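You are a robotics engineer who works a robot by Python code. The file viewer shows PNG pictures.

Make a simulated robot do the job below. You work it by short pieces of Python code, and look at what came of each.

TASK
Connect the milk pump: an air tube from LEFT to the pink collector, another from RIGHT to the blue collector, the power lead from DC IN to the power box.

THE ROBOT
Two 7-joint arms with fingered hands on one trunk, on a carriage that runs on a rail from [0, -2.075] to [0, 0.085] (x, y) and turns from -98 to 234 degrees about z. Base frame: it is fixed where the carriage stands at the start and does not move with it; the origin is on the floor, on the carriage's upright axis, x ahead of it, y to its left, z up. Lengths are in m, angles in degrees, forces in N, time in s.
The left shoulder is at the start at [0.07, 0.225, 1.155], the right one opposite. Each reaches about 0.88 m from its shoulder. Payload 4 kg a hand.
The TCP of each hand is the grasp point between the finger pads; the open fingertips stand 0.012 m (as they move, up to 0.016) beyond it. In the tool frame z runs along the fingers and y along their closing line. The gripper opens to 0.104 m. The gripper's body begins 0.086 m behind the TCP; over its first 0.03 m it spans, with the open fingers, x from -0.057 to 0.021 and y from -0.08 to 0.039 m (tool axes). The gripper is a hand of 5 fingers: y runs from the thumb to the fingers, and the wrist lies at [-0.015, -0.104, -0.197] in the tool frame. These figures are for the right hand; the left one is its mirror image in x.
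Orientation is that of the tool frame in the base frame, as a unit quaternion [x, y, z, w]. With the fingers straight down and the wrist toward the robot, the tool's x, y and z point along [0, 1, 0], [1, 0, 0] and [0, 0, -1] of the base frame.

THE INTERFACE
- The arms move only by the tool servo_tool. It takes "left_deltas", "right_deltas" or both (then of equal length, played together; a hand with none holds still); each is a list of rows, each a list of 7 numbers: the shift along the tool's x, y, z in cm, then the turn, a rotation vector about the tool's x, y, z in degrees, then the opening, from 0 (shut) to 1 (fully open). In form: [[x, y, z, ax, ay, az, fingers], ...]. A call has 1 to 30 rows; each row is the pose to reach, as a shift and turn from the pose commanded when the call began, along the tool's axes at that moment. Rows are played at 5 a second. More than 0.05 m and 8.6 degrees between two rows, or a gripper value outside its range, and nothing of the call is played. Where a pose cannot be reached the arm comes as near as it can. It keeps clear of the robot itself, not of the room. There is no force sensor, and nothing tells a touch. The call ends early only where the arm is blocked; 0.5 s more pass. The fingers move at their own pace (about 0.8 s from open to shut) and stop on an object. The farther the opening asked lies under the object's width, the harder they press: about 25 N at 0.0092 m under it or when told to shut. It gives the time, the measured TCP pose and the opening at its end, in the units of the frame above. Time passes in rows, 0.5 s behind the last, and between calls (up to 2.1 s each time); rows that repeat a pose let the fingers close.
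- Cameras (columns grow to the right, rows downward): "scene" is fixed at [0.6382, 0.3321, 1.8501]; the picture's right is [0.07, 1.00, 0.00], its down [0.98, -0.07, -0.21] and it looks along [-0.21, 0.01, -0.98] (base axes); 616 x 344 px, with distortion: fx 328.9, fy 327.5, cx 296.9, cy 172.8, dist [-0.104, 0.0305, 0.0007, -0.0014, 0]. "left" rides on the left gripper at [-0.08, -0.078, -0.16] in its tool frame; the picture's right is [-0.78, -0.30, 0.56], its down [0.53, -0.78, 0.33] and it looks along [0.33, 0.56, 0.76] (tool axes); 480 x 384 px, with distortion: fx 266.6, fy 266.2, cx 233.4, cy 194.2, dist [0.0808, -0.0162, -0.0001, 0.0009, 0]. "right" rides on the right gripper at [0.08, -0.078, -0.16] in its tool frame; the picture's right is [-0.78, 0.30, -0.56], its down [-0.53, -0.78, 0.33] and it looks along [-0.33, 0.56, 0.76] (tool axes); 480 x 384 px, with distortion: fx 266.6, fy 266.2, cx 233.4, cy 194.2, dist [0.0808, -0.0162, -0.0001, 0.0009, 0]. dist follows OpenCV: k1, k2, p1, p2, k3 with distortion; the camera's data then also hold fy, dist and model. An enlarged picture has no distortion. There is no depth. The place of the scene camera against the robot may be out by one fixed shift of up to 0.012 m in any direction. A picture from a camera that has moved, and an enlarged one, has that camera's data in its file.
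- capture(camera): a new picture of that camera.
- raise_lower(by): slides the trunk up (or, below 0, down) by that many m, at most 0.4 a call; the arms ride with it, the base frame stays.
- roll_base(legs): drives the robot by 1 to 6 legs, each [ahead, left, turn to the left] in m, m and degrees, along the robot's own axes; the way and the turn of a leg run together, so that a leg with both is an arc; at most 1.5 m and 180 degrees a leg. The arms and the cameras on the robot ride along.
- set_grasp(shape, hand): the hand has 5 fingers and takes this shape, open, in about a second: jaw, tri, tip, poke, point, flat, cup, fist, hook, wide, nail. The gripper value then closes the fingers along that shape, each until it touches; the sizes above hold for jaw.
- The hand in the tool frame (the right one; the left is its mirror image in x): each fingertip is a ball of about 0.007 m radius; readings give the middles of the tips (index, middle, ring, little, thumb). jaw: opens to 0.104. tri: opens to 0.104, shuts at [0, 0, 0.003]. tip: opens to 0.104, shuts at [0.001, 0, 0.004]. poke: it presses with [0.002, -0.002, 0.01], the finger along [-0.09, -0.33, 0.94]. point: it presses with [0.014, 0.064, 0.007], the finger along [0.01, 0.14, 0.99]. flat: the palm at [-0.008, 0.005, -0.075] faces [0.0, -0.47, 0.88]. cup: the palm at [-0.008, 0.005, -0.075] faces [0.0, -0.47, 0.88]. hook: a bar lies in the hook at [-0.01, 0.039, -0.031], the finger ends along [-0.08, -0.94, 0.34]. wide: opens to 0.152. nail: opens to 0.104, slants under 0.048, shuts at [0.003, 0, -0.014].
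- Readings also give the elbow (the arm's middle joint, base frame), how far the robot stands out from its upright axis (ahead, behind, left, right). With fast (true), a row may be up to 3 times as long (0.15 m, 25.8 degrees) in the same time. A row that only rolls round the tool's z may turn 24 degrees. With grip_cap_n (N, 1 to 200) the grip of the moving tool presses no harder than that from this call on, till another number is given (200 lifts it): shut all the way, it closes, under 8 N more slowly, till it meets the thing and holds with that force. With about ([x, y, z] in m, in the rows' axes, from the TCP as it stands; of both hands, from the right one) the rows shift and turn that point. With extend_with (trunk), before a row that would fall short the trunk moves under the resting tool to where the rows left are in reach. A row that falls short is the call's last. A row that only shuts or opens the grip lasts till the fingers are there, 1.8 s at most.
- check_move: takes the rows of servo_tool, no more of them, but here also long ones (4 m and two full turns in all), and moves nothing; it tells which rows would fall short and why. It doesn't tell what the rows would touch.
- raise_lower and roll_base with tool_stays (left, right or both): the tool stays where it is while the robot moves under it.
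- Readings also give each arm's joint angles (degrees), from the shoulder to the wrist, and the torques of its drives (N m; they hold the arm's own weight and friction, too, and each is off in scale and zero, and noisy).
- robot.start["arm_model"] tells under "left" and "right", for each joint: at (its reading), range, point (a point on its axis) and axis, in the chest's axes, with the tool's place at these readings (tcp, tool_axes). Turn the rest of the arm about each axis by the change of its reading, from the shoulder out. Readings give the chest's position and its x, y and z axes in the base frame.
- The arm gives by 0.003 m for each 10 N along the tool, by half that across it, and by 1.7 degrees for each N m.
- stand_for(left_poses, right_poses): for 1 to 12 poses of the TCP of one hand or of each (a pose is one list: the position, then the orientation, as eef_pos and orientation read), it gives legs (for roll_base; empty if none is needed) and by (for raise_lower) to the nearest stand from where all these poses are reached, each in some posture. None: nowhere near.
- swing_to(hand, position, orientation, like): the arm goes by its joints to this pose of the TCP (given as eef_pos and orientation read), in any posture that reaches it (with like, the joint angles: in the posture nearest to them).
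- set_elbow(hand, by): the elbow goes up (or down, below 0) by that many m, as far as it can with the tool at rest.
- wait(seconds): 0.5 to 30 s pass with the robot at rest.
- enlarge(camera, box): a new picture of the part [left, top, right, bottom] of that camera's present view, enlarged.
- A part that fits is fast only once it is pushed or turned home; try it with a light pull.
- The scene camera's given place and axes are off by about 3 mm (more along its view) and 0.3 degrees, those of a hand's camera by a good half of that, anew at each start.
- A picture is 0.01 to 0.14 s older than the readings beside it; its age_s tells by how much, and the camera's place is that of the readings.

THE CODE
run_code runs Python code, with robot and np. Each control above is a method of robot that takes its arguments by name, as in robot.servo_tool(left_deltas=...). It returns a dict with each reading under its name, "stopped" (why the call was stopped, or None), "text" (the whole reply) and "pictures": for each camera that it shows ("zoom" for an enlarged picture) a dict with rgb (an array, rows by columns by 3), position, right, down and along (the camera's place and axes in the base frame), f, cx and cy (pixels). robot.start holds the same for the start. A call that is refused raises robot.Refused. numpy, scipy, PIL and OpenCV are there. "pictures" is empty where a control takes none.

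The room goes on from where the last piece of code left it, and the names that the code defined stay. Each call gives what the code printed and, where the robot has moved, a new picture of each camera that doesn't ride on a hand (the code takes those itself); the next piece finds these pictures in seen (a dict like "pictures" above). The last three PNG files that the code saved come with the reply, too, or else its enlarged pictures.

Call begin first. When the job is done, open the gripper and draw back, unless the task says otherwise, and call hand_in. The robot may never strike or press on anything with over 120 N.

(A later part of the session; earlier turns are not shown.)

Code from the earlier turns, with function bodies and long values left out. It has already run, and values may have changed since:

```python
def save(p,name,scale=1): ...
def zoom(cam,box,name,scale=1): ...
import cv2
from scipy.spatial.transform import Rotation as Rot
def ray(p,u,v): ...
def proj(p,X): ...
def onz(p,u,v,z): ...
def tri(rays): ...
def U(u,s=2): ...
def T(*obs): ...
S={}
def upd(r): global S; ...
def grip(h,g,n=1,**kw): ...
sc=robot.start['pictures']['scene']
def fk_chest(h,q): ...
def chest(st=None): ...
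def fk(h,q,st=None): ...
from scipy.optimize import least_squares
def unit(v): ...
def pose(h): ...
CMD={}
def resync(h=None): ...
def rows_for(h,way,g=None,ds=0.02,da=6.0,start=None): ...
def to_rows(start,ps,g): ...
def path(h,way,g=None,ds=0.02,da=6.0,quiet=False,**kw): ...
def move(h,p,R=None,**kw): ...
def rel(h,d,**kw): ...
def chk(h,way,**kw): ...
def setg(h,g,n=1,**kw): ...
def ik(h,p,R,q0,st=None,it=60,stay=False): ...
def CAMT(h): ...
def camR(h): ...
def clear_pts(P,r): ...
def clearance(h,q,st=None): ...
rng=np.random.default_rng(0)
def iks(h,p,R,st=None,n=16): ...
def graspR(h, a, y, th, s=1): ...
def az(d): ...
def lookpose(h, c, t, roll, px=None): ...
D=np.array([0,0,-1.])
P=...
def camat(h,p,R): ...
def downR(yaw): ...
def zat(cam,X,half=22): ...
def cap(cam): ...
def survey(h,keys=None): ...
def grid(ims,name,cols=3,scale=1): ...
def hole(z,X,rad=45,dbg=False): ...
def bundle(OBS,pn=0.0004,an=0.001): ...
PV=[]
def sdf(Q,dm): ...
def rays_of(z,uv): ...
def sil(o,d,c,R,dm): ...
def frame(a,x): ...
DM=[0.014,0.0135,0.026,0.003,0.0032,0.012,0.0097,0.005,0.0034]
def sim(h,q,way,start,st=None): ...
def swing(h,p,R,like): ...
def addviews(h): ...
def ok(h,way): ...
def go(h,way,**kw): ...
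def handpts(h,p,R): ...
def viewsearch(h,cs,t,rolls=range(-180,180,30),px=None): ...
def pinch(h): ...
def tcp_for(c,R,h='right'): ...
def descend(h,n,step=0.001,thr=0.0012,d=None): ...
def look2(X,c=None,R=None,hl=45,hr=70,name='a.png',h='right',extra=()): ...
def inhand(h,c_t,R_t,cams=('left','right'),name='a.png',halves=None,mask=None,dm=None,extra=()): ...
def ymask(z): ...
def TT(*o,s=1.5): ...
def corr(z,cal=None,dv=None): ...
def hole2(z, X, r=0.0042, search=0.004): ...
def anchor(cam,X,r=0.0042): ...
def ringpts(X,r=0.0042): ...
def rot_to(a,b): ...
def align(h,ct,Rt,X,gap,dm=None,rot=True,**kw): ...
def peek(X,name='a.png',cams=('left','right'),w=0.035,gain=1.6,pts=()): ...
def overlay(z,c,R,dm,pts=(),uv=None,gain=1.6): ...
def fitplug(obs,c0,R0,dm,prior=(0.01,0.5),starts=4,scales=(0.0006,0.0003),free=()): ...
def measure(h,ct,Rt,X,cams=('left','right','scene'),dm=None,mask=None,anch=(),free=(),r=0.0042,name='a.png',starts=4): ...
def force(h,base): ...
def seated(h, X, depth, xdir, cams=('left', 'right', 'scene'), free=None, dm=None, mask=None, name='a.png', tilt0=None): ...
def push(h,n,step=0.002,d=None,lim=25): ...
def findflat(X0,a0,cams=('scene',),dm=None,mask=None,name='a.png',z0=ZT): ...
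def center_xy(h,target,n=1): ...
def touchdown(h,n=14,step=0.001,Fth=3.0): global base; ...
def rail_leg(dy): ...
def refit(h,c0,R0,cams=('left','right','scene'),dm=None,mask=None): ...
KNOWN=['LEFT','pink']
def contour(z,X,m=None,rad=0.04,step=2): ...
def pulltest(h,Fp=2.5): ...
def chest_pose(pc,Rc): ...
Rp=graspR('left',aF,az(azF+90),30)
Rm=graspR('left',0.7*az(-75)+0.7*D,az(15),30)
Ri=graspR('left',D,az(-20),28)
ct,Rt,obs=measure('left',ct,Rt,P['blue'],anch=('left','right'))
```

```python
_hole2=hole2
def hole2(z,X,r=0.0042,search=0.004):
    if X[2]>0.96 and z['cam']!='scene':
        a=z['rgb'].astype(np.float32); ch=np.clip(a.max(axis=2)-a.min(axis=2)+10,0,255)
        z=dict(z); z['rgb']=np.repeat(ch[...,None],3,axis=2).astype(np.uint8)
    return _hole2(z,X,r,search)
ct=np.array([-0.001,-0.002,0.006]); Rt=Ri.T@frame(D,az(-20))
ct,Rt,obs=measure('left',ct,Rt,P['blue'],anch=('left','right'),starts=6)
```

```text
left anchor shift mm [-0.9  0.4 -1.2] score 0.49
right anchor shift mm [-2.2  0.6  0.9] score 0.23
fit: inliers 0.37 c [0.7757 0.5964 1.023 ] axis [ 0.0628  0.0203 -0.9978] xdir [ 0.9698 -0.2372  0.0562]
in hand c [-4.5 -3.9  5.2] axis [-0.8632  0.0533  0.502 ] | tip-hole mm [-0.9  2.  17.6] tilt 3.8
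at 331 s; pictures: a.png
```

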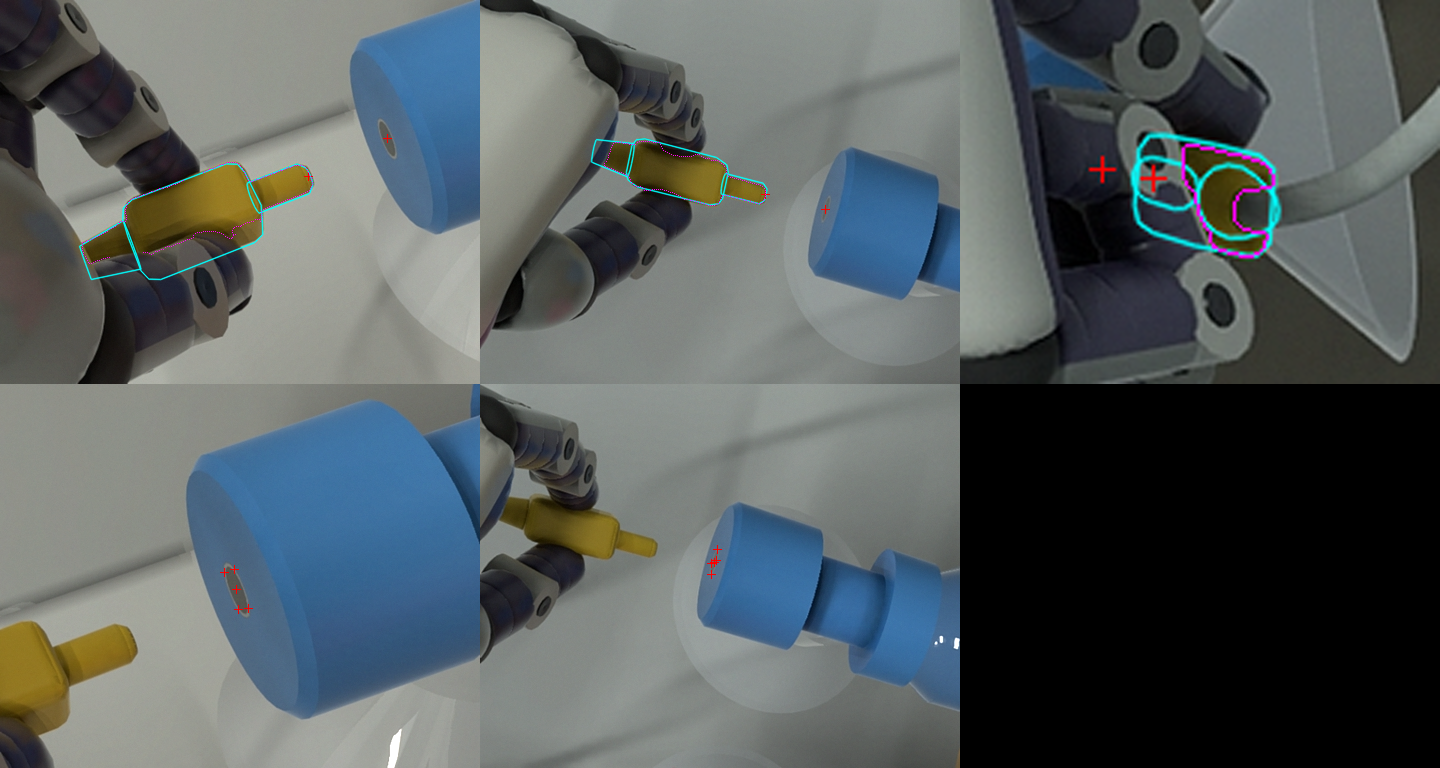

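```python
align('left',ct,Rt,P['blue'],0.004)
ct,Rt,obs=measure('left',ct,Rt,P['blue'],anch=('left','right'))
peek(P['pink']+[0,0,0.02],cams=('left','right'),name='b.png',w=0.05)
```

```text
left at [0.7809 0.5902 1.0148] err mm [-1.2  0.6 -2. ] deg 0.32 w 0.0065 q [107.5, 56.5, -120.9, 68.9, 40.1, -45.0, 6.8]
   expected tip-hole [-0.6 -1.2  3.1]
left anchor shift mm [-0.5  0.2 -0.6] score 0.36
right anchor shift mm [-2.3  0.6  0.9] score 0.2
fit: inliers 0.38 c [0.7777 0.5948 1.009 ] axis [ 0.001   0.0125 -0.9999] xdir [ 0.9783 -0.207  -0.0016]
in hand c [-3.6 -4.2  5.9] axis [-0.8577  0.0529  0.5114] | tip-hole mm [-0.4  0.2  3.6] tilt 0.7
at 332 s; pictures: scene, a.png, b.png
```

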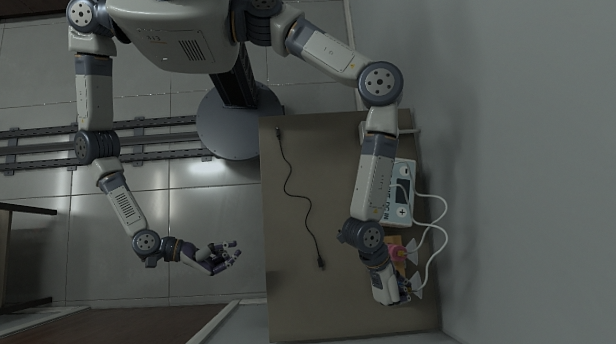

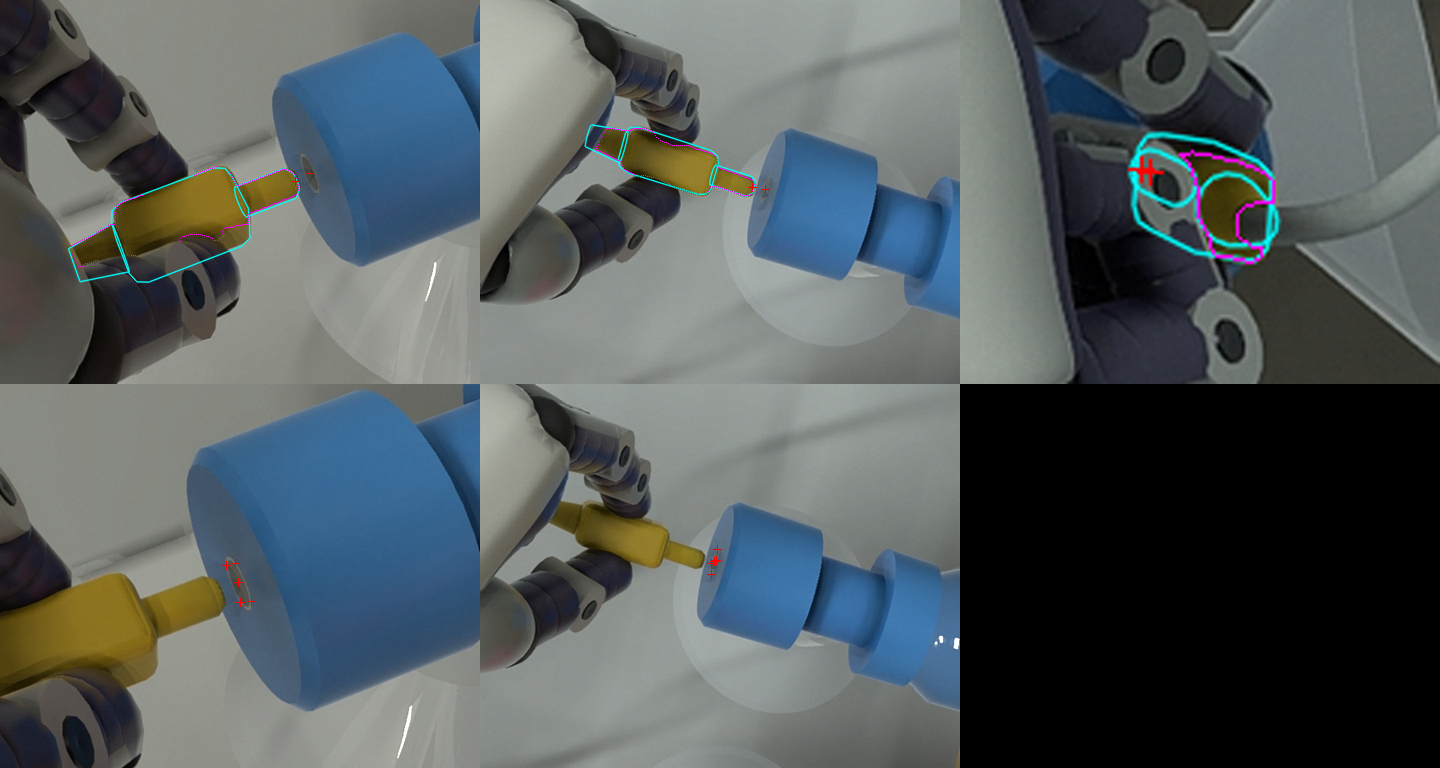

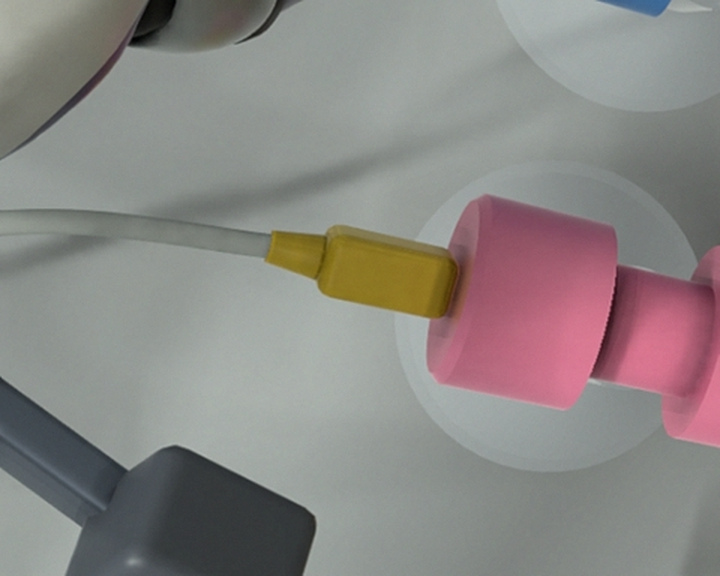

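```python
rel('left',[0.0003,0,-0.002]); base=S['left_joint torques']
push('left',3,0.002,lim=4)
peek(P['blue']+[0,0,0.012],w=0.03)
```

```text
left at [0.7813 0.5907 1.0138] err mm [-1.1  1.1 -1. ] deg 0.22 w 0.0064 q [107.3, 56.4, -120.9, 68.6, 40.0, -44.8, 7.0]
0 tcp [0.7813 0.5906 1.0112] err [-1.1  1.  -1.6] w 0.0064 F [ 1.4  1.1 -0.8]
1 tcp [0.7819 0.5908 1.0096] err [-0.5  1.2 -1.2] w 0.0064 F [-0.2  0.1 -0.3]
2 tcp [0.7814 0.5911 1.0077] err [-1.   1.5 -1.1] w 0.0064 F [-1.   0.3 -1.5]
at 334 s; pictures: scene, a.png
```

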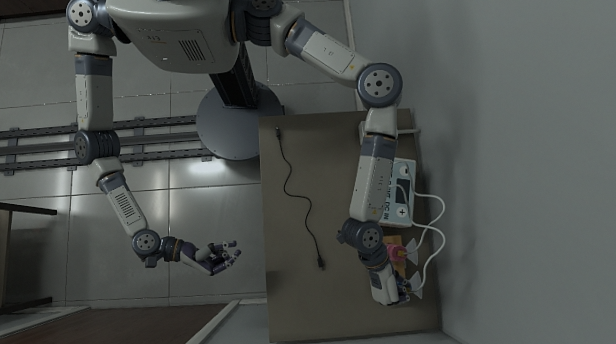

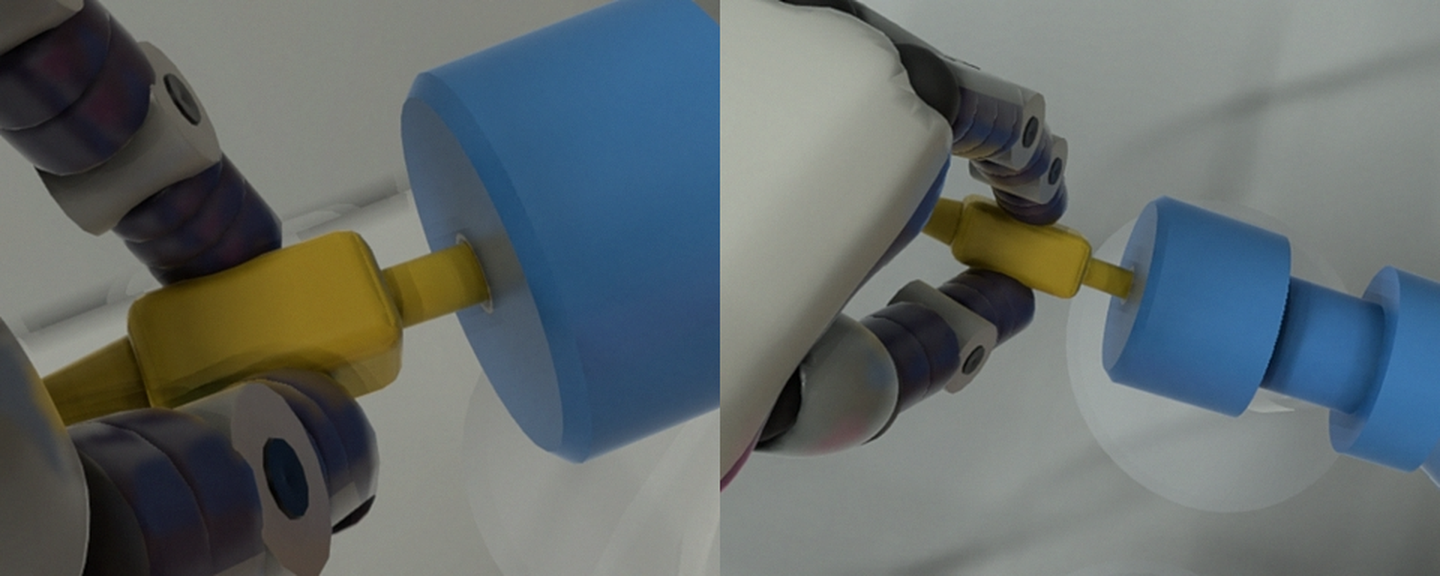

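```python
import re
src=open('lib.py').read()
exec(src[src.index('def path('):src.index('def move(')].replace('0.012','0.02'))
def push2(h,n,xy,step=0.002,lim=12):
    for i in range(n):
        e=np.r_[(xy-pose(h)[0][:2]),0]; e=np.where(np.abs(e)>0.0008,np.clip(0.4*e,-0.0006,0.0006),0)
        rel(h,D*step+e,quiet=True); F=force(h,base)
        print(i,'tcp',pose(h)[0],'err',np.round((pose(h)[0]-CMD[h][0])*1000,1),'w',S[h+'_width'],'F',np.round(F,1))
        if np.linalg.norm(F)>lim: break
xy=np.array([0.7815,0.5908])
push2('left',7,xy,lim=10)
seated('left',P['blue'],0.007,az(-12));
```

```text
0 tcp [0.7812 0.59   1.008 ] err [-1.2  0.4  1.2] w 0.0065 F [-1.1  0.8 -4.3]
1 tcp [0.781  0.5904 1.0046] err [-1.4  0.5 -0.2] w 0.0064 F [ 0.9  0.9 -3.8]
2 tcp [0.7799 0.5891 1.003 ] err [-2.5 -0.8  0.2] w 0.0053 F [-0.8 -0.1 -3.3]
3 tcp [0.7801 0.5894 1.0027] err [-2.9 -1.1  1.9] w 0.0053 F [ 2.5  1.7 -6.6]
4 tcp [0.7821 0.5908 1.0015] err [-1.4 -0.3  2.7] w 0.0053 F [ 3.   2.2 -8. ]
5 tcp [0.7807 0.5905 1.0008] err [-2.8 -0.6  4. ] w 0.0053 F [ 2.4  1.9 -8.6]
6 tcp [0.7805 0.5911 0.9998] err [-3.4  0.   5. ] w 0.0053 F [  3.    2.4 -10.8]
depth mm 5.7 centre off mm [-0.1 -0.7] tilt 1.9 xdir az -17 inl 0.3
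at 339 s; pictures: scene, a.png
```

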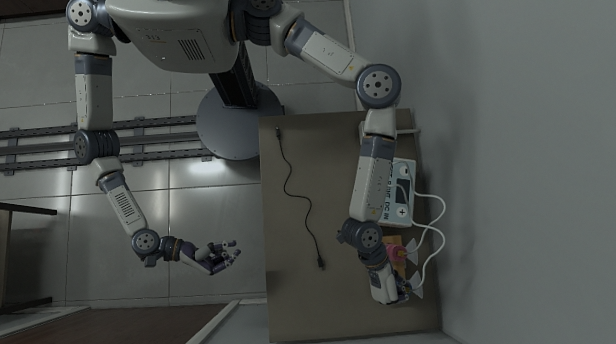

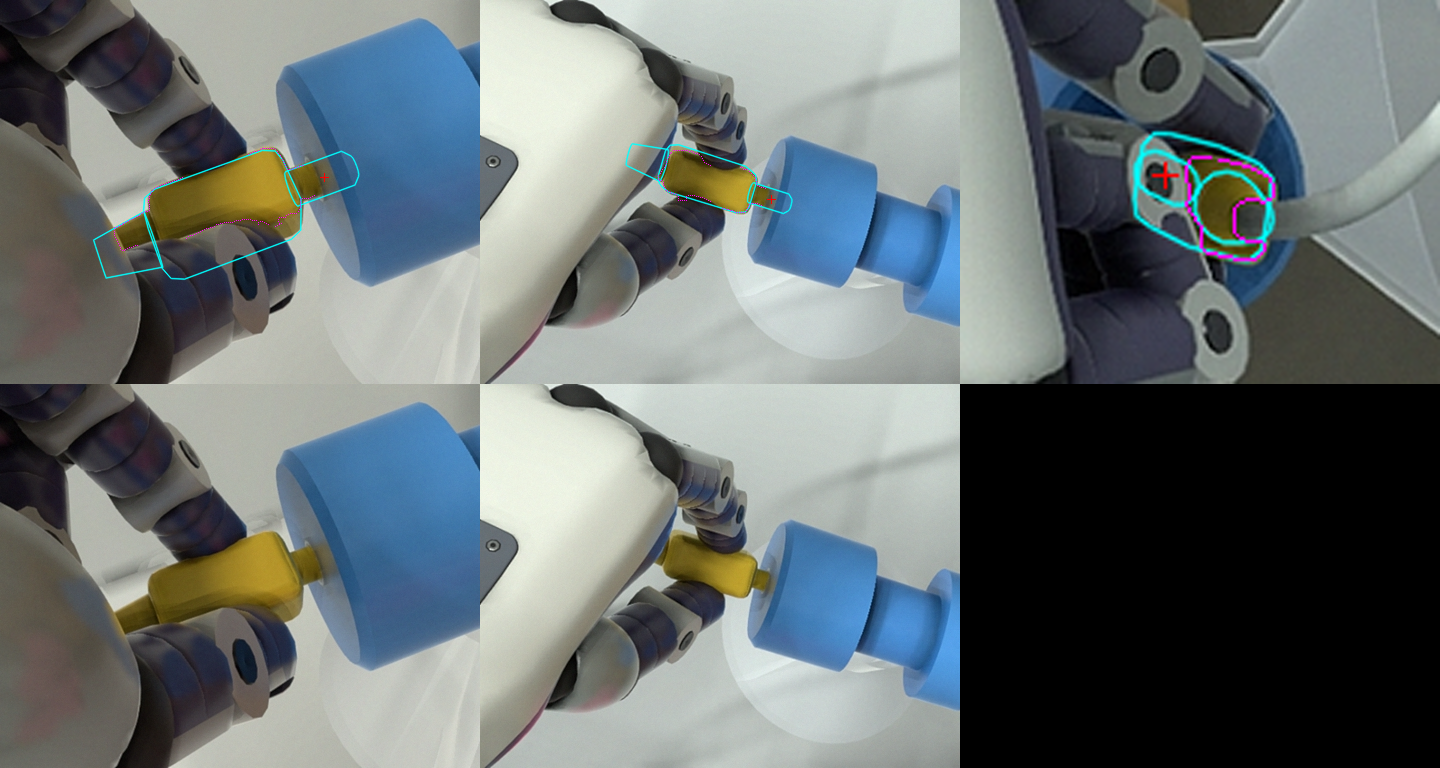

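```python
push('left',7,0.002,lim=18)
peek(P['blue']+[0,0,0.012],w=0.03)
```

```text
0 tcp [0.781  0.5897 0.9993] err [-2.9 -1.4  6.5] w 0.0054 F [  2.8   2.6 -12. ]
1 tcp [0.7822 0.5914 0.9952] err [-1.7  0.3  4.4] w 0.0054 F [  2.6   2.2 -10.3]
2 tcp [0.7823 0.5916 0.9949] err [-1.6  0.5  6.1] w 0.0054 F [  2.8   2.6 -12. ]
3 tcp [0.7823 0.5907 0.994 ] err [-1.6 -0.4  7.2] w 0.0054 F [  3.4   2.8 -14.7]
4 tcp [0.7822 0.5905 0.9938] err [-1.7 -0.6  9. ] w 0.0053 F [  4.2   3.  -17.5]
at 341 s; pictures: scene, a.png
```

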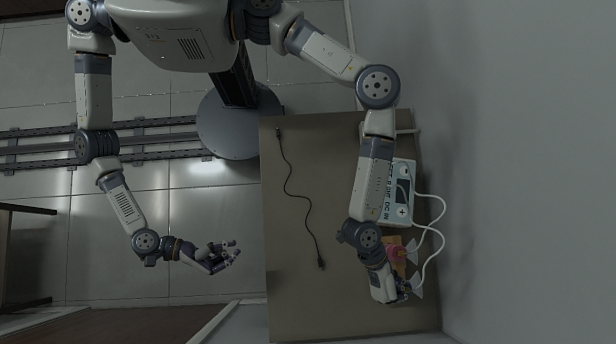

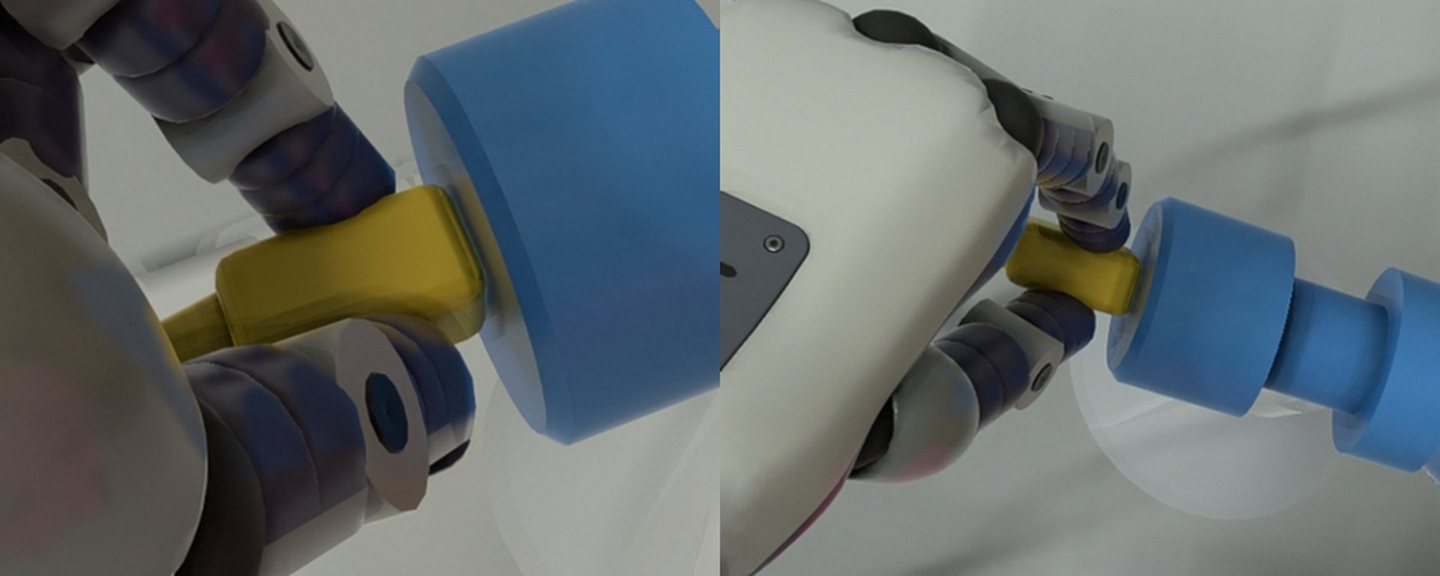

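```python
rel('left',[-0.001,-0.0005,0.004]); pulltest('left',1.5)
rel('left',[0,0,-0.0015]); setg('left',0.3,2)
p,R=CMD['left']; hdir=unit(R[:,2]*[1,1,0])
rel('left',-0.05*hdir+[0.005,0,0.003],ds=0.01); rel('left',[-0.01,-0.07,0.05])
peek(P['blue']+[0,0,0.012],w=0.04)
zoom('scene',[280,130,440,320],'c.png',2); KNOWN.append('blue')
```

```text
left at [0.7822 0.5903 0.9942] err mm [-0.7 -0.3  5.4] deg 0.45 w 0.0052 q [104.4, 56.0, -121.0, 67.9, 37.2, -43.3, 10.8]
0 tcp [0.7819 0.5907 0.9958] err [-1.   0.1  3. ] w 0.0053 F [-1.5  0.4 -7.5]
0 tcp [0.7814 0.5908 0.9966] err [-1.5  0.2 -0.2] w 0.0053 F [-0.7  0.2 -2.9]
0 tcp [0.7813 0.591  0.9971] err [-1.6  0.4 -1.2] w 0.0053 F [ 1.2  0.4 -1. ]
0 tcp [0.7812 0.5919 0.998 ] err [-1.7  1.3 -1.8] w 0.0054 F [-0.3 -0.4  2.2]
left at [0.7813 0.5919 0.9981] err mm [-1.6  1.3 -0.2] deg 0.27 w 0.0057 q [105.2, 56.3, -120.7, 68.2, 38.5, -43.8, 9.2]
left width 0.0342 [[-0.0004, 0.023, 0.0037], [0.0001, -0.024, 0.0034]]
left at [0.7722 0.5446 0.999 ] err mm [ 0.1  1.5 -2.3] deg 0.41 w 0.0341 q [107.2, 55.4, -121.7, 76.0, 36.0, -50.8, 14.7]
left at [0.7608 0.4742 1.0503] err mm [-1.3  1.1 -1. ] deg 0.31 w 0.0341 q [112.9, 51.2, -120.2, 82.7, 39.9, -61.7, 14.4]
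at 350 s; pictures: scene, a.png, c.png
```

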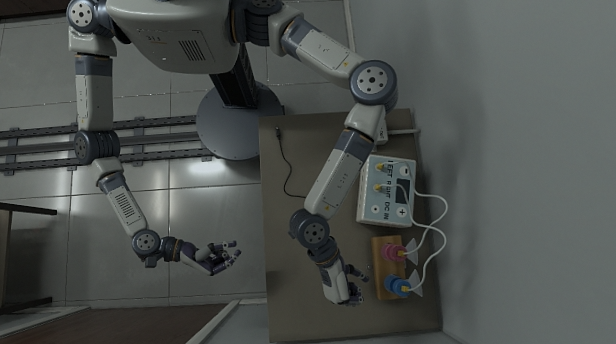

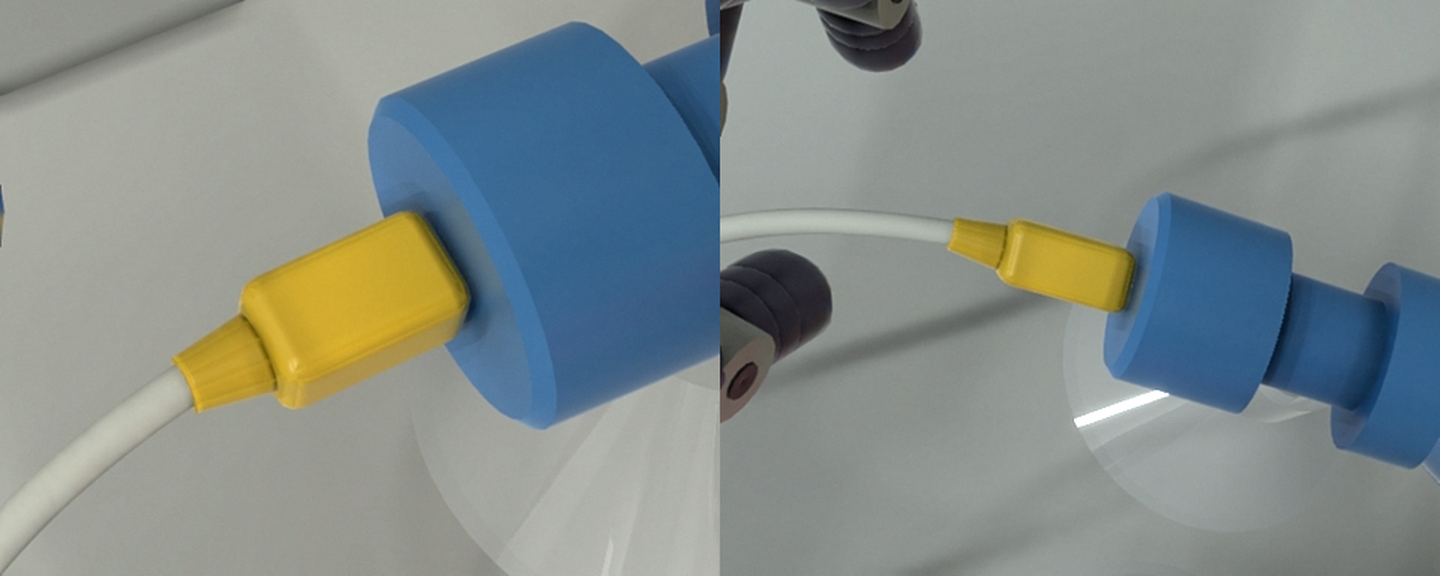

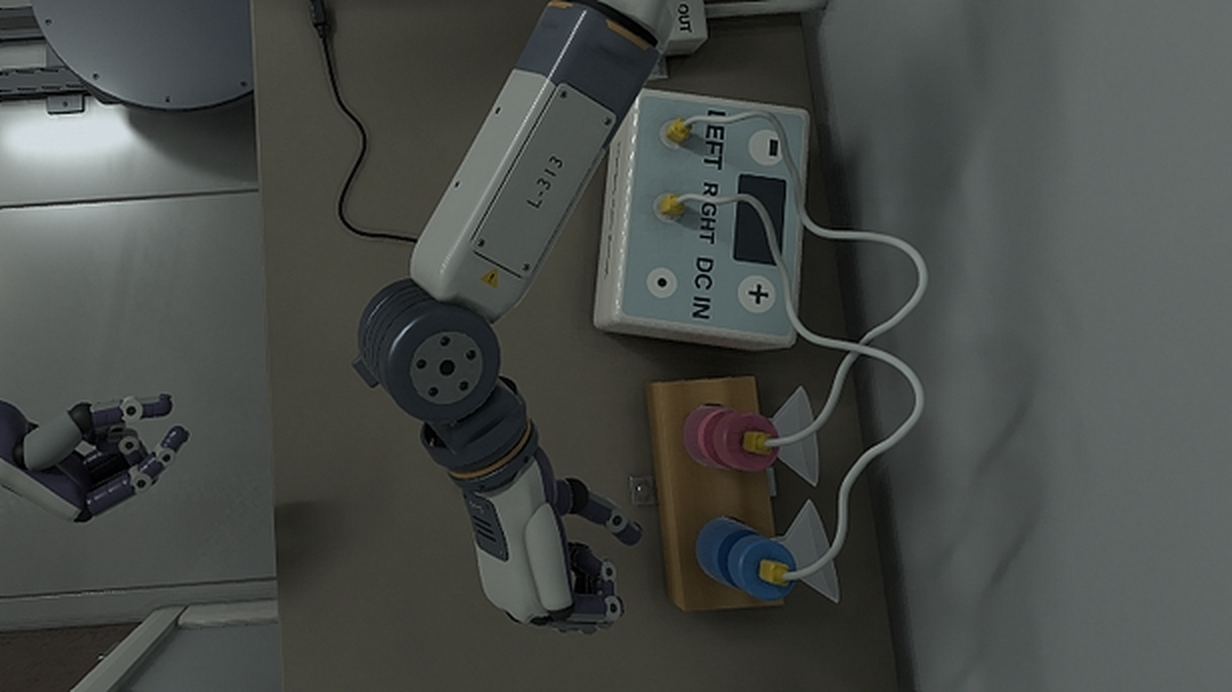

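```python
SH={}
cK=onz(corr(sc),321.5,262,0.828); print(cK)
Rp=graspR('left',az(10),az(100),30)
setg('left',0.27)
go('left',[((0.72,0.40,1.02),graspR('left',0.7*az(-30)+0.7*D,az(60),30)),(tcp_for(cK+[-0.005,0,0.07],Rp,'left'),Rp)]); print(S['left_elbow'])
KZ=[]
for cam in('left','right','scene'):
    dist=np.linalg.norm(cK-(sc['position'] if cam=='scene' else camat(cam,*pose(cam))['position']))
    KZ.append(zat(cam,cK,max(29,266*0.04/dist)))
grid([overlay(z,None,None,DM,gain=2.2)[:,:616] for z in KZ if z is not None],'a.png',cols=2,scale=1.3)
```

```text
[0.7065 0.3988 0.828 ]
left width 0.0272 [[0.0002, 0.0209, 0.0037], [0.0004, -0.0211, 0.0033]]
plan [13.528  0.126  0.273 65.438] [  88.   46. -100.   84.   47.  -97.  157.]
left at [0.6995 0.399  0.8993] err mm [ 0.1  0.2 -0.9] deg 0.53 w 0.0291 q [87.3, 46.1, -99.1, 84.2, 46.7, -97.4, 157.5]
[0.373, 0.4878, 1.1256]
at 357 s; pictures: scene, a.png
```

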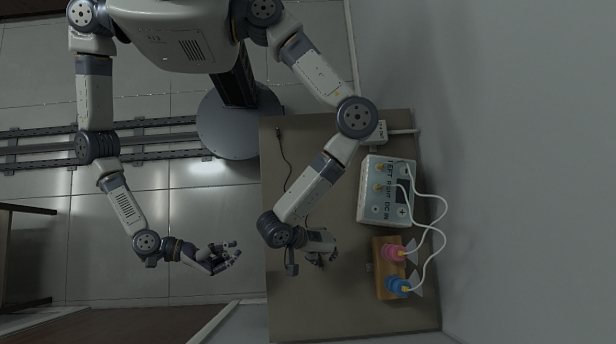

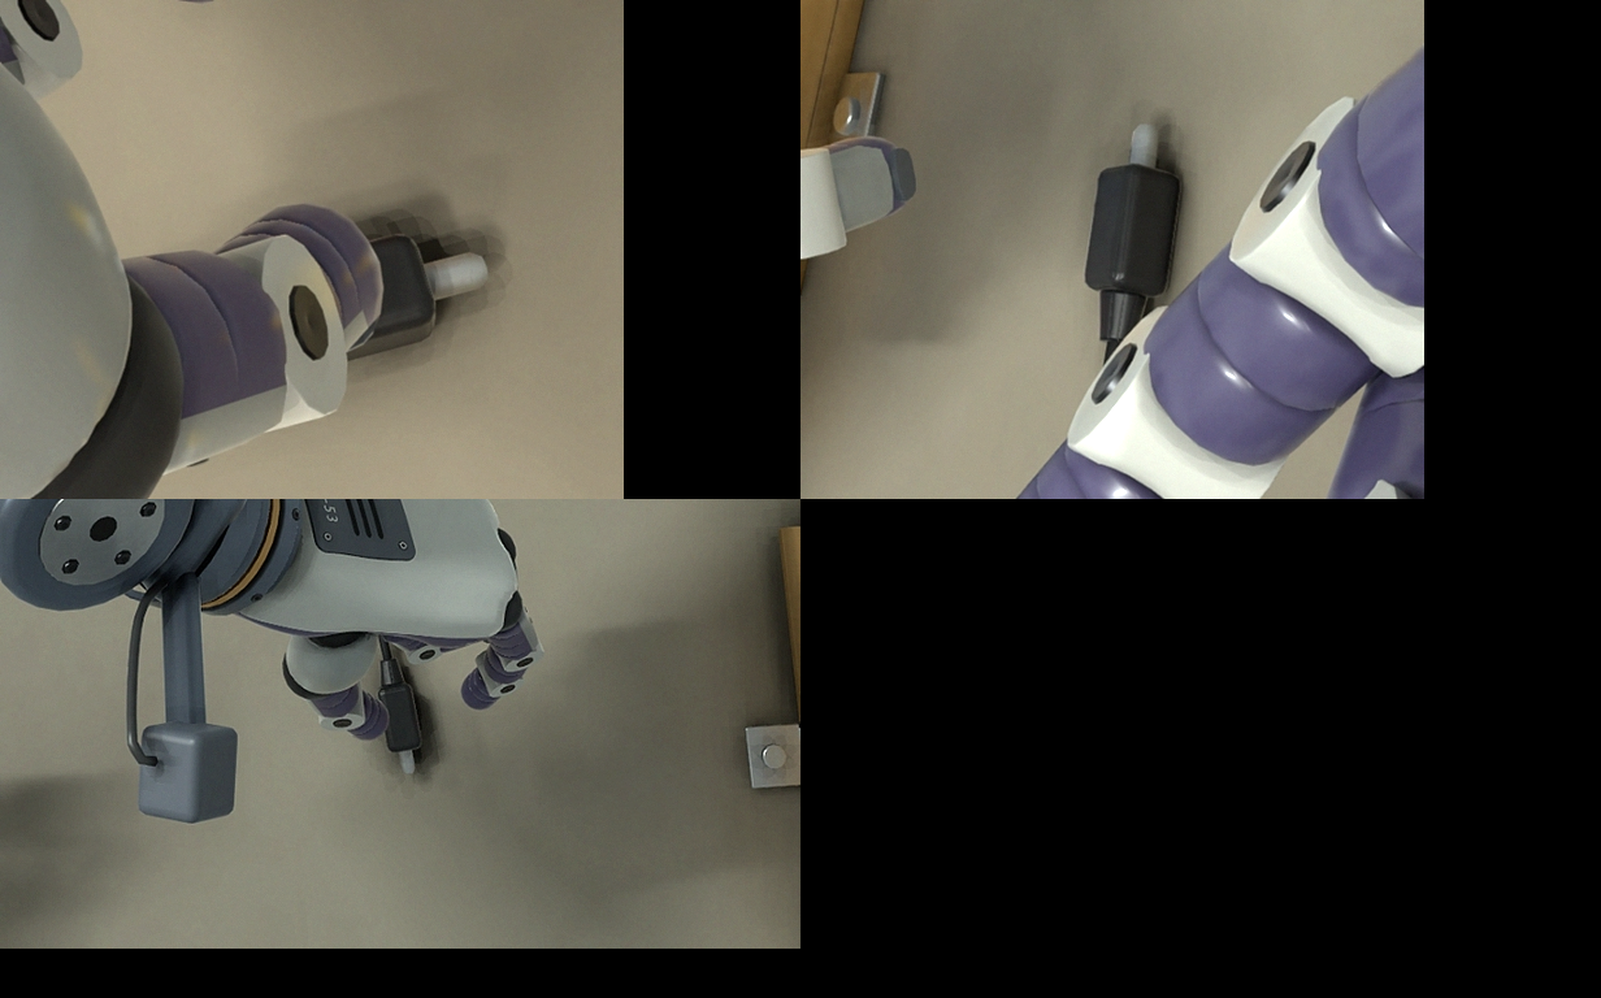

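```python
tip=TT((KZ[0],487,270),(KZ[1],1145-801,128),(KZ[2],409,773-499),s=1.3); bo=TT((KZ[1],1119-801,339),(KZ[2],388,660-499),s=1.3)
print(np.linalg.norm(tip-bo),unit(tip-bo))
def edges(z,X,rad=0.034):
    im=cv2.GaussianBlur(z['rgb'].astype(np.float32),(0,0),0.8 if z['cam']=='scene' else 1.3); im=40*np.log(im+12)
    gx=cv2.Sobel(im,cv2.CV_32F,1,0)/8; gy=cv2.Sobel(im,cv2.CV_32F,0,1)/8
    k=(gx**2+gy**2).argmax(axis=2)[...,None]; gx=np.take_along_axis(gx,k,2)[...,0]; gy=np.take_along_axis(gy,k,2)[...,0]
    E=cv2.Canny((gx*40).astype(np.int16),(gy*40).astype(np.int16),25,55,L2gradient=True)
    v,u=np.nonzero(E); zz=corr(z); u0,v0=proj(zz,X); r=zz['f']*rad/((X-zz['position'])@zz['along'])
    k=np.hypot(u-u0,v-v0)<r; u,v=u[k],v[k]; g=np.c_[gx[v,u],gy[v,u]]
    return np.c_[u,v].astype(float),g/np.linalg.norm(g,axis=1)[:,None]
def edgefit(zs,c0,R0,dm,free=(),ranges=(0.0016,0.001,0.0006,0.0004),fitdim=False,prior=(0.004,0.2),hole=None,starts=1):
    Es=[edges(z,c0) for z in zs]; fr=[i for i,z in enumerate(zs) if z['cam'] in free]
    L=dm[2]/2+dm[5]; t0=c0+R0[:,2]*L; nf=3*len(fr)
    def un(x):
        d_=np.array(dm)+(x[6+nf:] if fitdim else 0); R=Rot.from_rotvec(x[3:6]*50).as_matrix()@R0
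        return t0+x[:3]-R[:,2]*(d_[2]/2+d_[5]),R,d_
    sh=lambda x,i:(x[6+3*fr.index(i):][:3] if i in fr else 0)
    def select(x,rg):
        c,R,d_=un(x); sel=[]
        for i,(z,(uv,g)) in enumerate(zip(zs,Es)):
            o,d=rays_of(z,uv); o=o+sh(x,i); s=sil(o,d,c,R,d_); k=np.abs(s)<rg*(1.3 if z['cam']=='scene' else 1)
            if hole is not None and z['cam']!='scene': k&=(o+d*(d@(hole-o))[:,None])[:,2]>hole[2]+0.001
            u,gg,s=uv[k],g[k],s[k]
            if len(u):
                n=np.c_[sil(o,rays_of(z,u+[1,0])[1],c,R,d_)-s,sil(o,rays_of(z,u+[0,1])[1],c,R,d_)-s]; n/=np.linalg.norm(n,axis=1)[:,None]+1e-12
                u=u[np.abs((n*gg).sum(axis=1))>0.9]
            sel.append(u)
        return sel
    best=None
    for st in range(starts):
        x=np.zeros(6+nf+(9 if fitdim else 0))
        if st: x[3:6]=(rng.normal(0,0.04,3)+R0[:,2]*rng.normal(0,0.1))/50; x[:3]=rng.normal(0,0.0009,3)
        for rg in ranges:
            sel=select(x,rg); rs=[(i,rays_of(z,u[::(1 if z['cam']=='scene' else 2)])) for i,(z,u) in enumerate(zip(zs,sel)) if len(u)]
            def f(x):
                c,R,d_=un(x); r=np.concatenate([sil(o+sh(x,i),d,c,R,d_) for i,(o,d) in rs]); s=rg*0.4
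                ex=[]
                if hole is not None: ex=4*(c+R[:,2]*(hole[2]-c[2])/R[2,2]-hole)[:2]
                return np.r_[np.sign(r)*s*np.sqrt(np.log1p((r/s)**2)),x[:3]/prior[0]*0.001,x[3:6]*50/prior[1]*0.001,x[6:]*1.0,ex]
            x=least_squares(f,x,x_scale=0.001,max_nfev=8).x
        sel=select(x,0.00025); n=sum(len(u)*(2 if z['cam']=='scene' else 1) for u,z in zip(sel,zs))
        if best is None or n>best[0]: best=(n,x,sel)
    n,x,sel=best; c,R,d_=un(x)
    for j,i in enumerate(fr):
        z=zs[i]; z['shift']=(z.get('shift') if z.get('shift') is not None else 0)+x[6+3*j:][:3]; print('free shift',z['cam'],np.round(z['shift']*1000,1))
    print('edgefit n',[len(u) for u in sel],'c',c,'axis',R[:,2],'xdir',R[:,0])
    return c,R,d_,sel
DK=[0.014,0.0135,0.026,0.003,0.0027,0.010,0.0097,0.0045,0.0028]
a=unit((tip-bo)*[1,1,0])
c,R,d_,sel=edgefit(KZ,tip-a*0.023,frame(a,[0,1,0]),DK,free=('left','right'),fitdim=True); print(np.round(d_*1000,2))
ims=[overlay(z,c,R,d_,uv=u,gain=2.2)[:,:616] for z,u in zip(KZ,sel)]
zk=PV[1]['K']; tk=onz(corr(zk),U(1200-720,1.5),U(886-576,1.5),0.8255); bk=onz(corr(zk),U(903-720,1.5),U(882-576,1.5),0.8255); a2=unit(tk-bk); print(tk,bk,np.linalg.norm(tk-bk))
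zs=[V['K'] for V in PV if 'K' in V]
c2,R2,d2,sel=edgefit(zs,tk-a2*0.023,frame(a2,[0,1,0]),DK,fitdim=True); print(np.round(d2*1000,2))
ims+=[overlay(z,c2,R2,d2,uv=u,gain=2.2) for z,u in zip(zs,sel)]
grid(ims,'a.png',cols=3)
```

```text
tri [0.7307 0.3961 0.8256] [1.89 0.65 1.31]
tri [0.6861 0.3922 0.8242] [0.43 0.43]
0.044752458515959964 [0.9959 0.0857 0.0305]
free shift left [0.2 0.9 0.2]
free shift right [-0.2 -0.  -0. ]
edgefit n [92, 279, 124] c [0.7081 0.3946 0.8248] axis [ 0.9925  0.1223 -0.0068] xdir [-0.1217  0.9907  0.06  ]
[13.18 13.65 26.22  3.13  2.68  9.91 10.43  4.37  2.97]
[0.2681 0.2868 0.8255] [0.3132 0.2936 0.8255] 0.0456585739633695
edgefit n [370, 319] c [0.2896 0.2904 0.8261] axis [-0.9887 -0.1499 -0.0042] xdir [-0.1496  0.9877 -0.0449]
[13.9  13.29 25.86  3.11  2.68  9.29  9.65  4.55  3.13]
at 357 s; pictures: a.png
```

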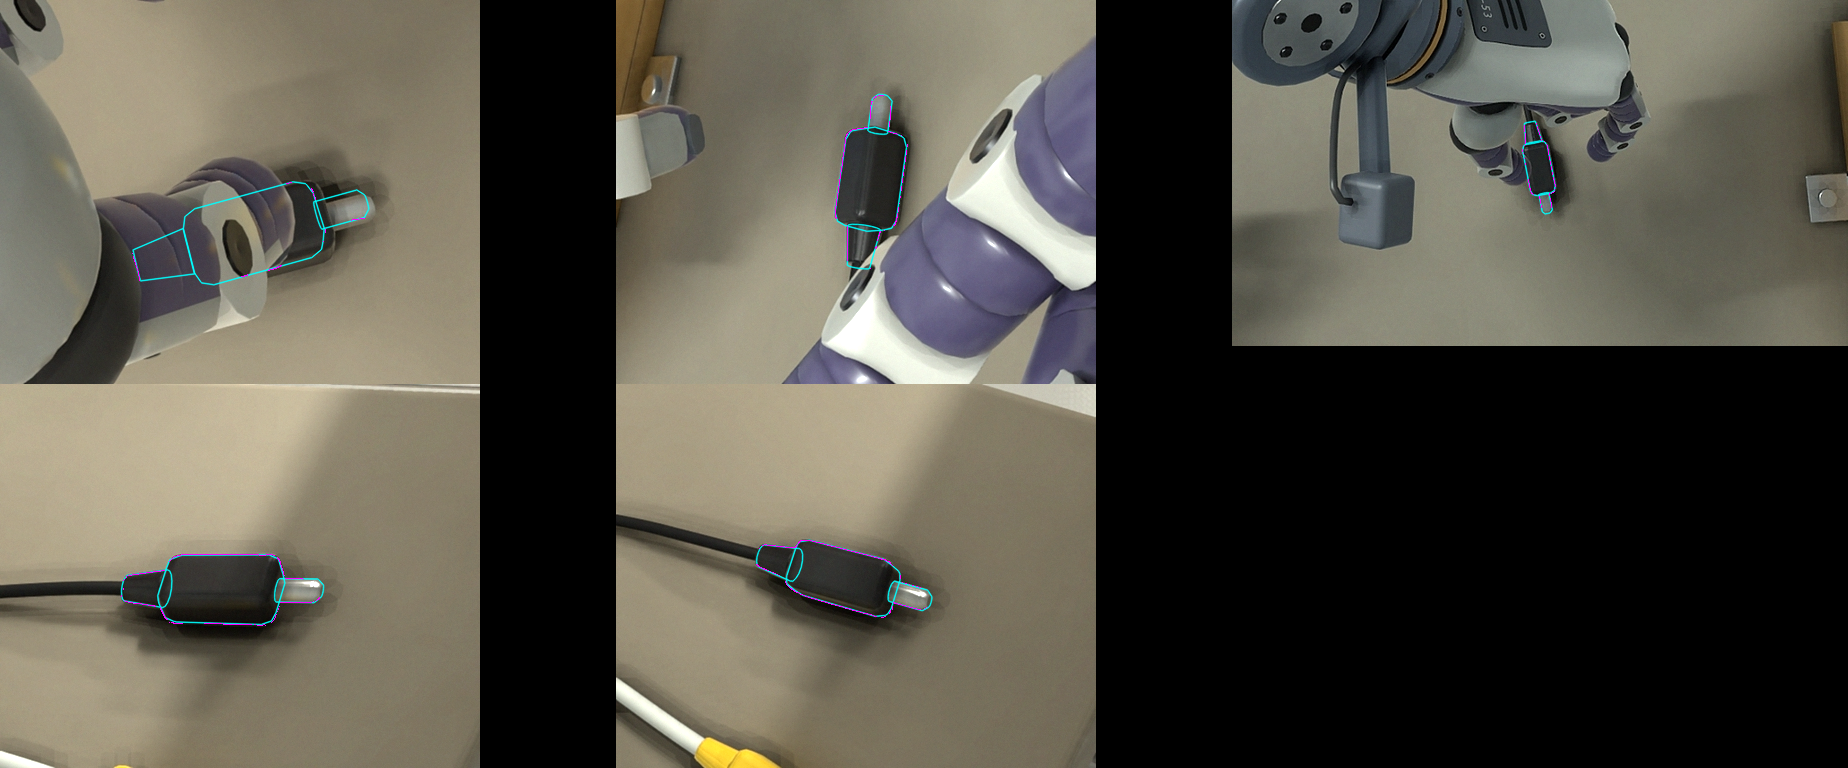

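```python
DK=[0.014,0.0135,0.026,0.003,0.0027,0.0095,0.0097,0.0045,0.003]; PLK=(c2,R2)
def views(c0,cams,w=0.04):
    zs=[]
    for cam in cams:
        dist=np.linalg.norm(c0-(sc['position'] if cam=='scene' else camat(cam,*pose(cam))['position']))
        z=zat(cam,c0,max(29,266*w/dist))
        if z is not None: z['shift']=SH.get(cam); zs.append(z)
    return zs
def show(zs,sel,c,R,dm,pts=(),name='a.png',extra=(),gain=2.2):
    ims=[];raw=[]
    for z,u in zip(zs,sel):
        for lst,im in ((ims,overlay(z,c,R,dm,pts,u,gain=gain)),(raw,overlay(z,None,None,dm,gain=gain))):
            if z['cam']=='scene':
                a,b=proj(corr(z),c); a=int(np.clip(a,80,536)); b=int(np.clip(b,64,282)); im=cv2.resize(im[b-64:b+64,a-80:a+80],(480,384),interpolation=cv2.INTER_CUBIC)
            lst.append(im)
    grid(ims+raw+list(extra),name,cols=len(zs),scale=1.0 if len(zs)>2 else 1.4)
cK=np.array([0.7085,0.3955,0.8275]); azK=7.0; aK=az(azK); RK=frame(aK,az(azK+90)); Rp=graspR('left',aK,az(azK+90),30)
move('left',tcp_for(cK+[-0.002,0,0.028],Rp,'left'),Rp,ds=0.01)
zs=views(cK,('left','right','scene'))
c,R,_,sel=edgefit(zs,cK,RK,DK,free=('right','scene'),ranges=(0.0025,0.0016,0.001,0.0006,0.0004),starts=3)
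show(zs,sel,c,R,DK,pinch('left'))
```

```text
left at [0.7056 0.3969 0.8564] err mm [ 1.2  1.3 -1.3] deg 0.31 w 0.0291 q [82.8, 45.3, -99.7, 82.3, 43.5, -92.0, 157.6]
free shift right [-0.9  0.7  1. ]
free shift scene [-0.1  1.8  0.1]
edgefit n [286, 255, 137] c [0.7077 0.3971 0.8245] axis [0.9959 0.0863 0.0282] xdir [-0.0872  0.9956  0.034 ]
at 358 s; pictures: scene, a.png
```

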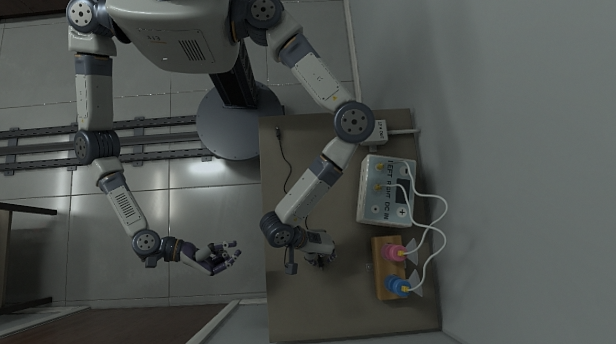

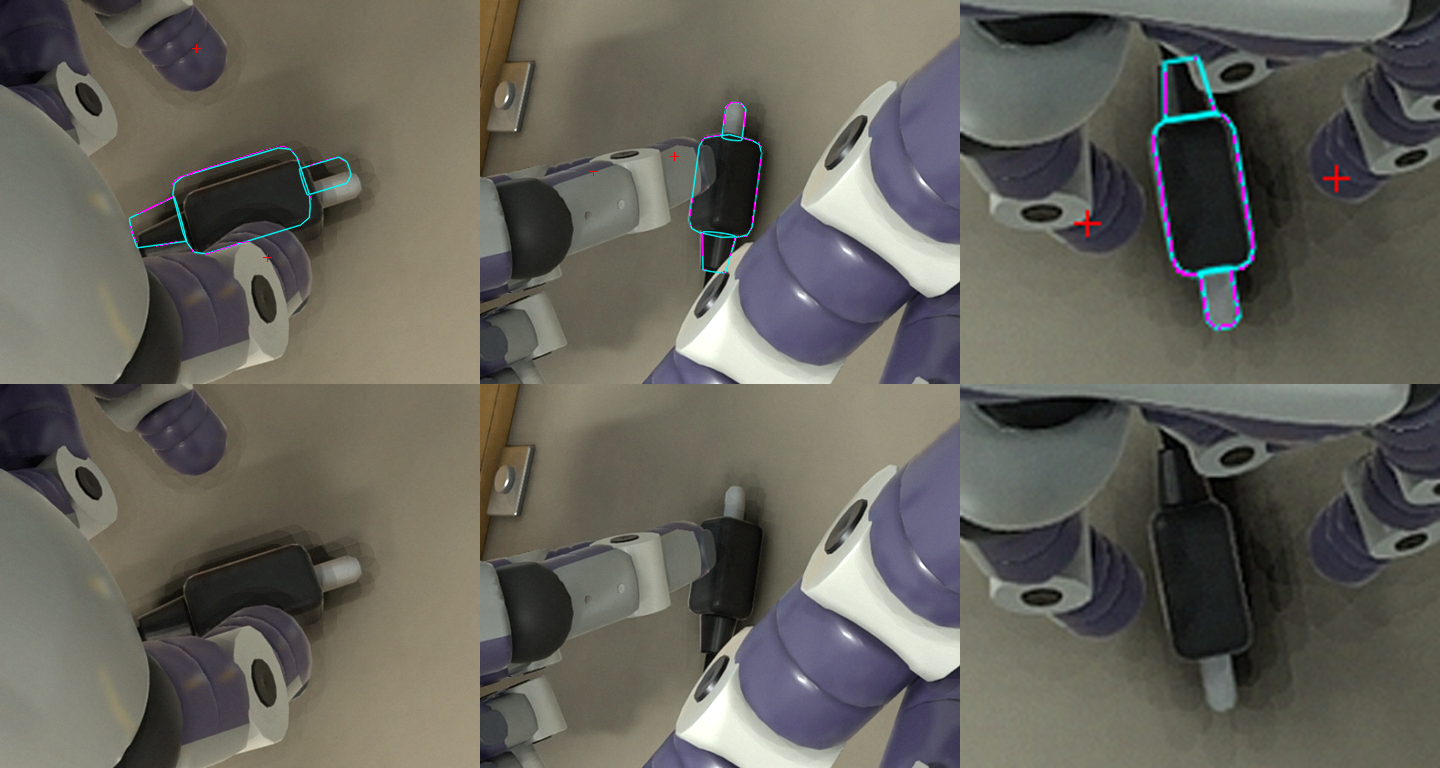

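```python
cK=np.array([0.7087,0.3950,0.8270]); tgt=cK-0.002*aK
move('left',tcp_for(tgt+[0,0,0.010],Rp,'left'),Rp,ds=0.008); center_xy('left',tgt,2)
t=touchdown('left'); print(np.mean(pinch('left'),axis=0)-tgt)
peek(cK,cams=('left','right','scene'),name='b.png',gain=2.2)
if t:
    rel('left',[0,0,0.0005]); setg('left',0.0,4); print(force('left',base))
    rel('left',[0,0,0.04],ds=0.008); print(S['left_width'])
    p,R=pose('left'); c0=p+R@np.array([-0.0015,-0.002,0.0055])
    zs=views(c0,('left','right','scene'))
    c,Rr,_,sel=edgefit(zs,c0,RK,DK,free=('right','scene'),ranges=(0.0025,0.0016,0.001,0.0006,0.0004),starts=4)
    show(zs,sel,c,Rr,DK,pinch('left')); ct,Rt=R.T@(c-p),R.T@Rr; print(ct,Rt[:,2])
```

```text
left at [0.7033 0.3953 0.838 ] err mm [-1.3  0.4 -1.2] deg 0.36 w 0.0291 q [82.4, 44.4, -101.8, 81.2, 43.8, -90.2, 159.3]
xy off [ 2.  -0.3 -0. ]
xy off [ 0.2 -1.8 -0. ]
0 [0.7072 0.3929 0.8366] err [ 0.9 -0.3 -0.6] tips 0.8332 0.8352 F [-0.5  0.2  0.5]
1 [0.7039 0.3926 0.8348] err [-2.4 -0.6 -1.4] tips 0.8314 0.8334 F [-0.7  0.3  0.3]
2 [0.7054 0.3939 0.833 ] err [-0.9  0.7 -2.2] tips 0.8296 0.8316 F [ 0.1 -0.1  0. ]
3 [0.7049 0.3935 0.8333] err [-1.4  0.3 -0.9] tips 0.8299 0.8319 F [-0.4 -0.2  0.3]
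4 [0.7048 0.3934 0.8331] err [-1.5  0.2 -0.1] tips 0.8297 0.8317 F [ 0.4  0.  -1.4]
5 [0.7047 0.3933 0.8329] err [-1.6  0.1  0.7] tips 0.8295 0.8315 F [ 0.6  0.2 -3.3]
[-0.0006 -0.0017  0.0035]
left at [0.7046 0.3933 0.8329] err mm [-1.7  0.1  0.2] deg 0.36 w 0.0292 q [81.6, 43.9, -101.6, 80.3, 43.4, -89.7, 159.5]
left width 0.0091 [[-0.001, 0.0098, 0.0039], [-0.0011, -0.0129, 0.0024]]
[-0.2427  0.6562 -1.7739]
left at [0.7061 0.3928 0.8706] err mm [-0.2 -0.4 -2.1] deg 0.32 w 0.0107 q [84.6, 45.4, -99.5, 83.0, 44.5, -93.4, 156.8]
0.0107
free shift right [ 0.9 -0.2 -0.2]
free shift scene [ 1.  -0.4  0.1]
edgefit n [221, 173, 52] c [0.7102 0.3924 0.865 ] axis [ 0.9936  0.1129 -0.0081] xdir [-0.1124  0.9925  0.0473]
[-0.0006 -0.0009  0.0069] [-0.8613 -0.0119  0.5079]
at 366 s; pictures: scene, b.png, a.png
```

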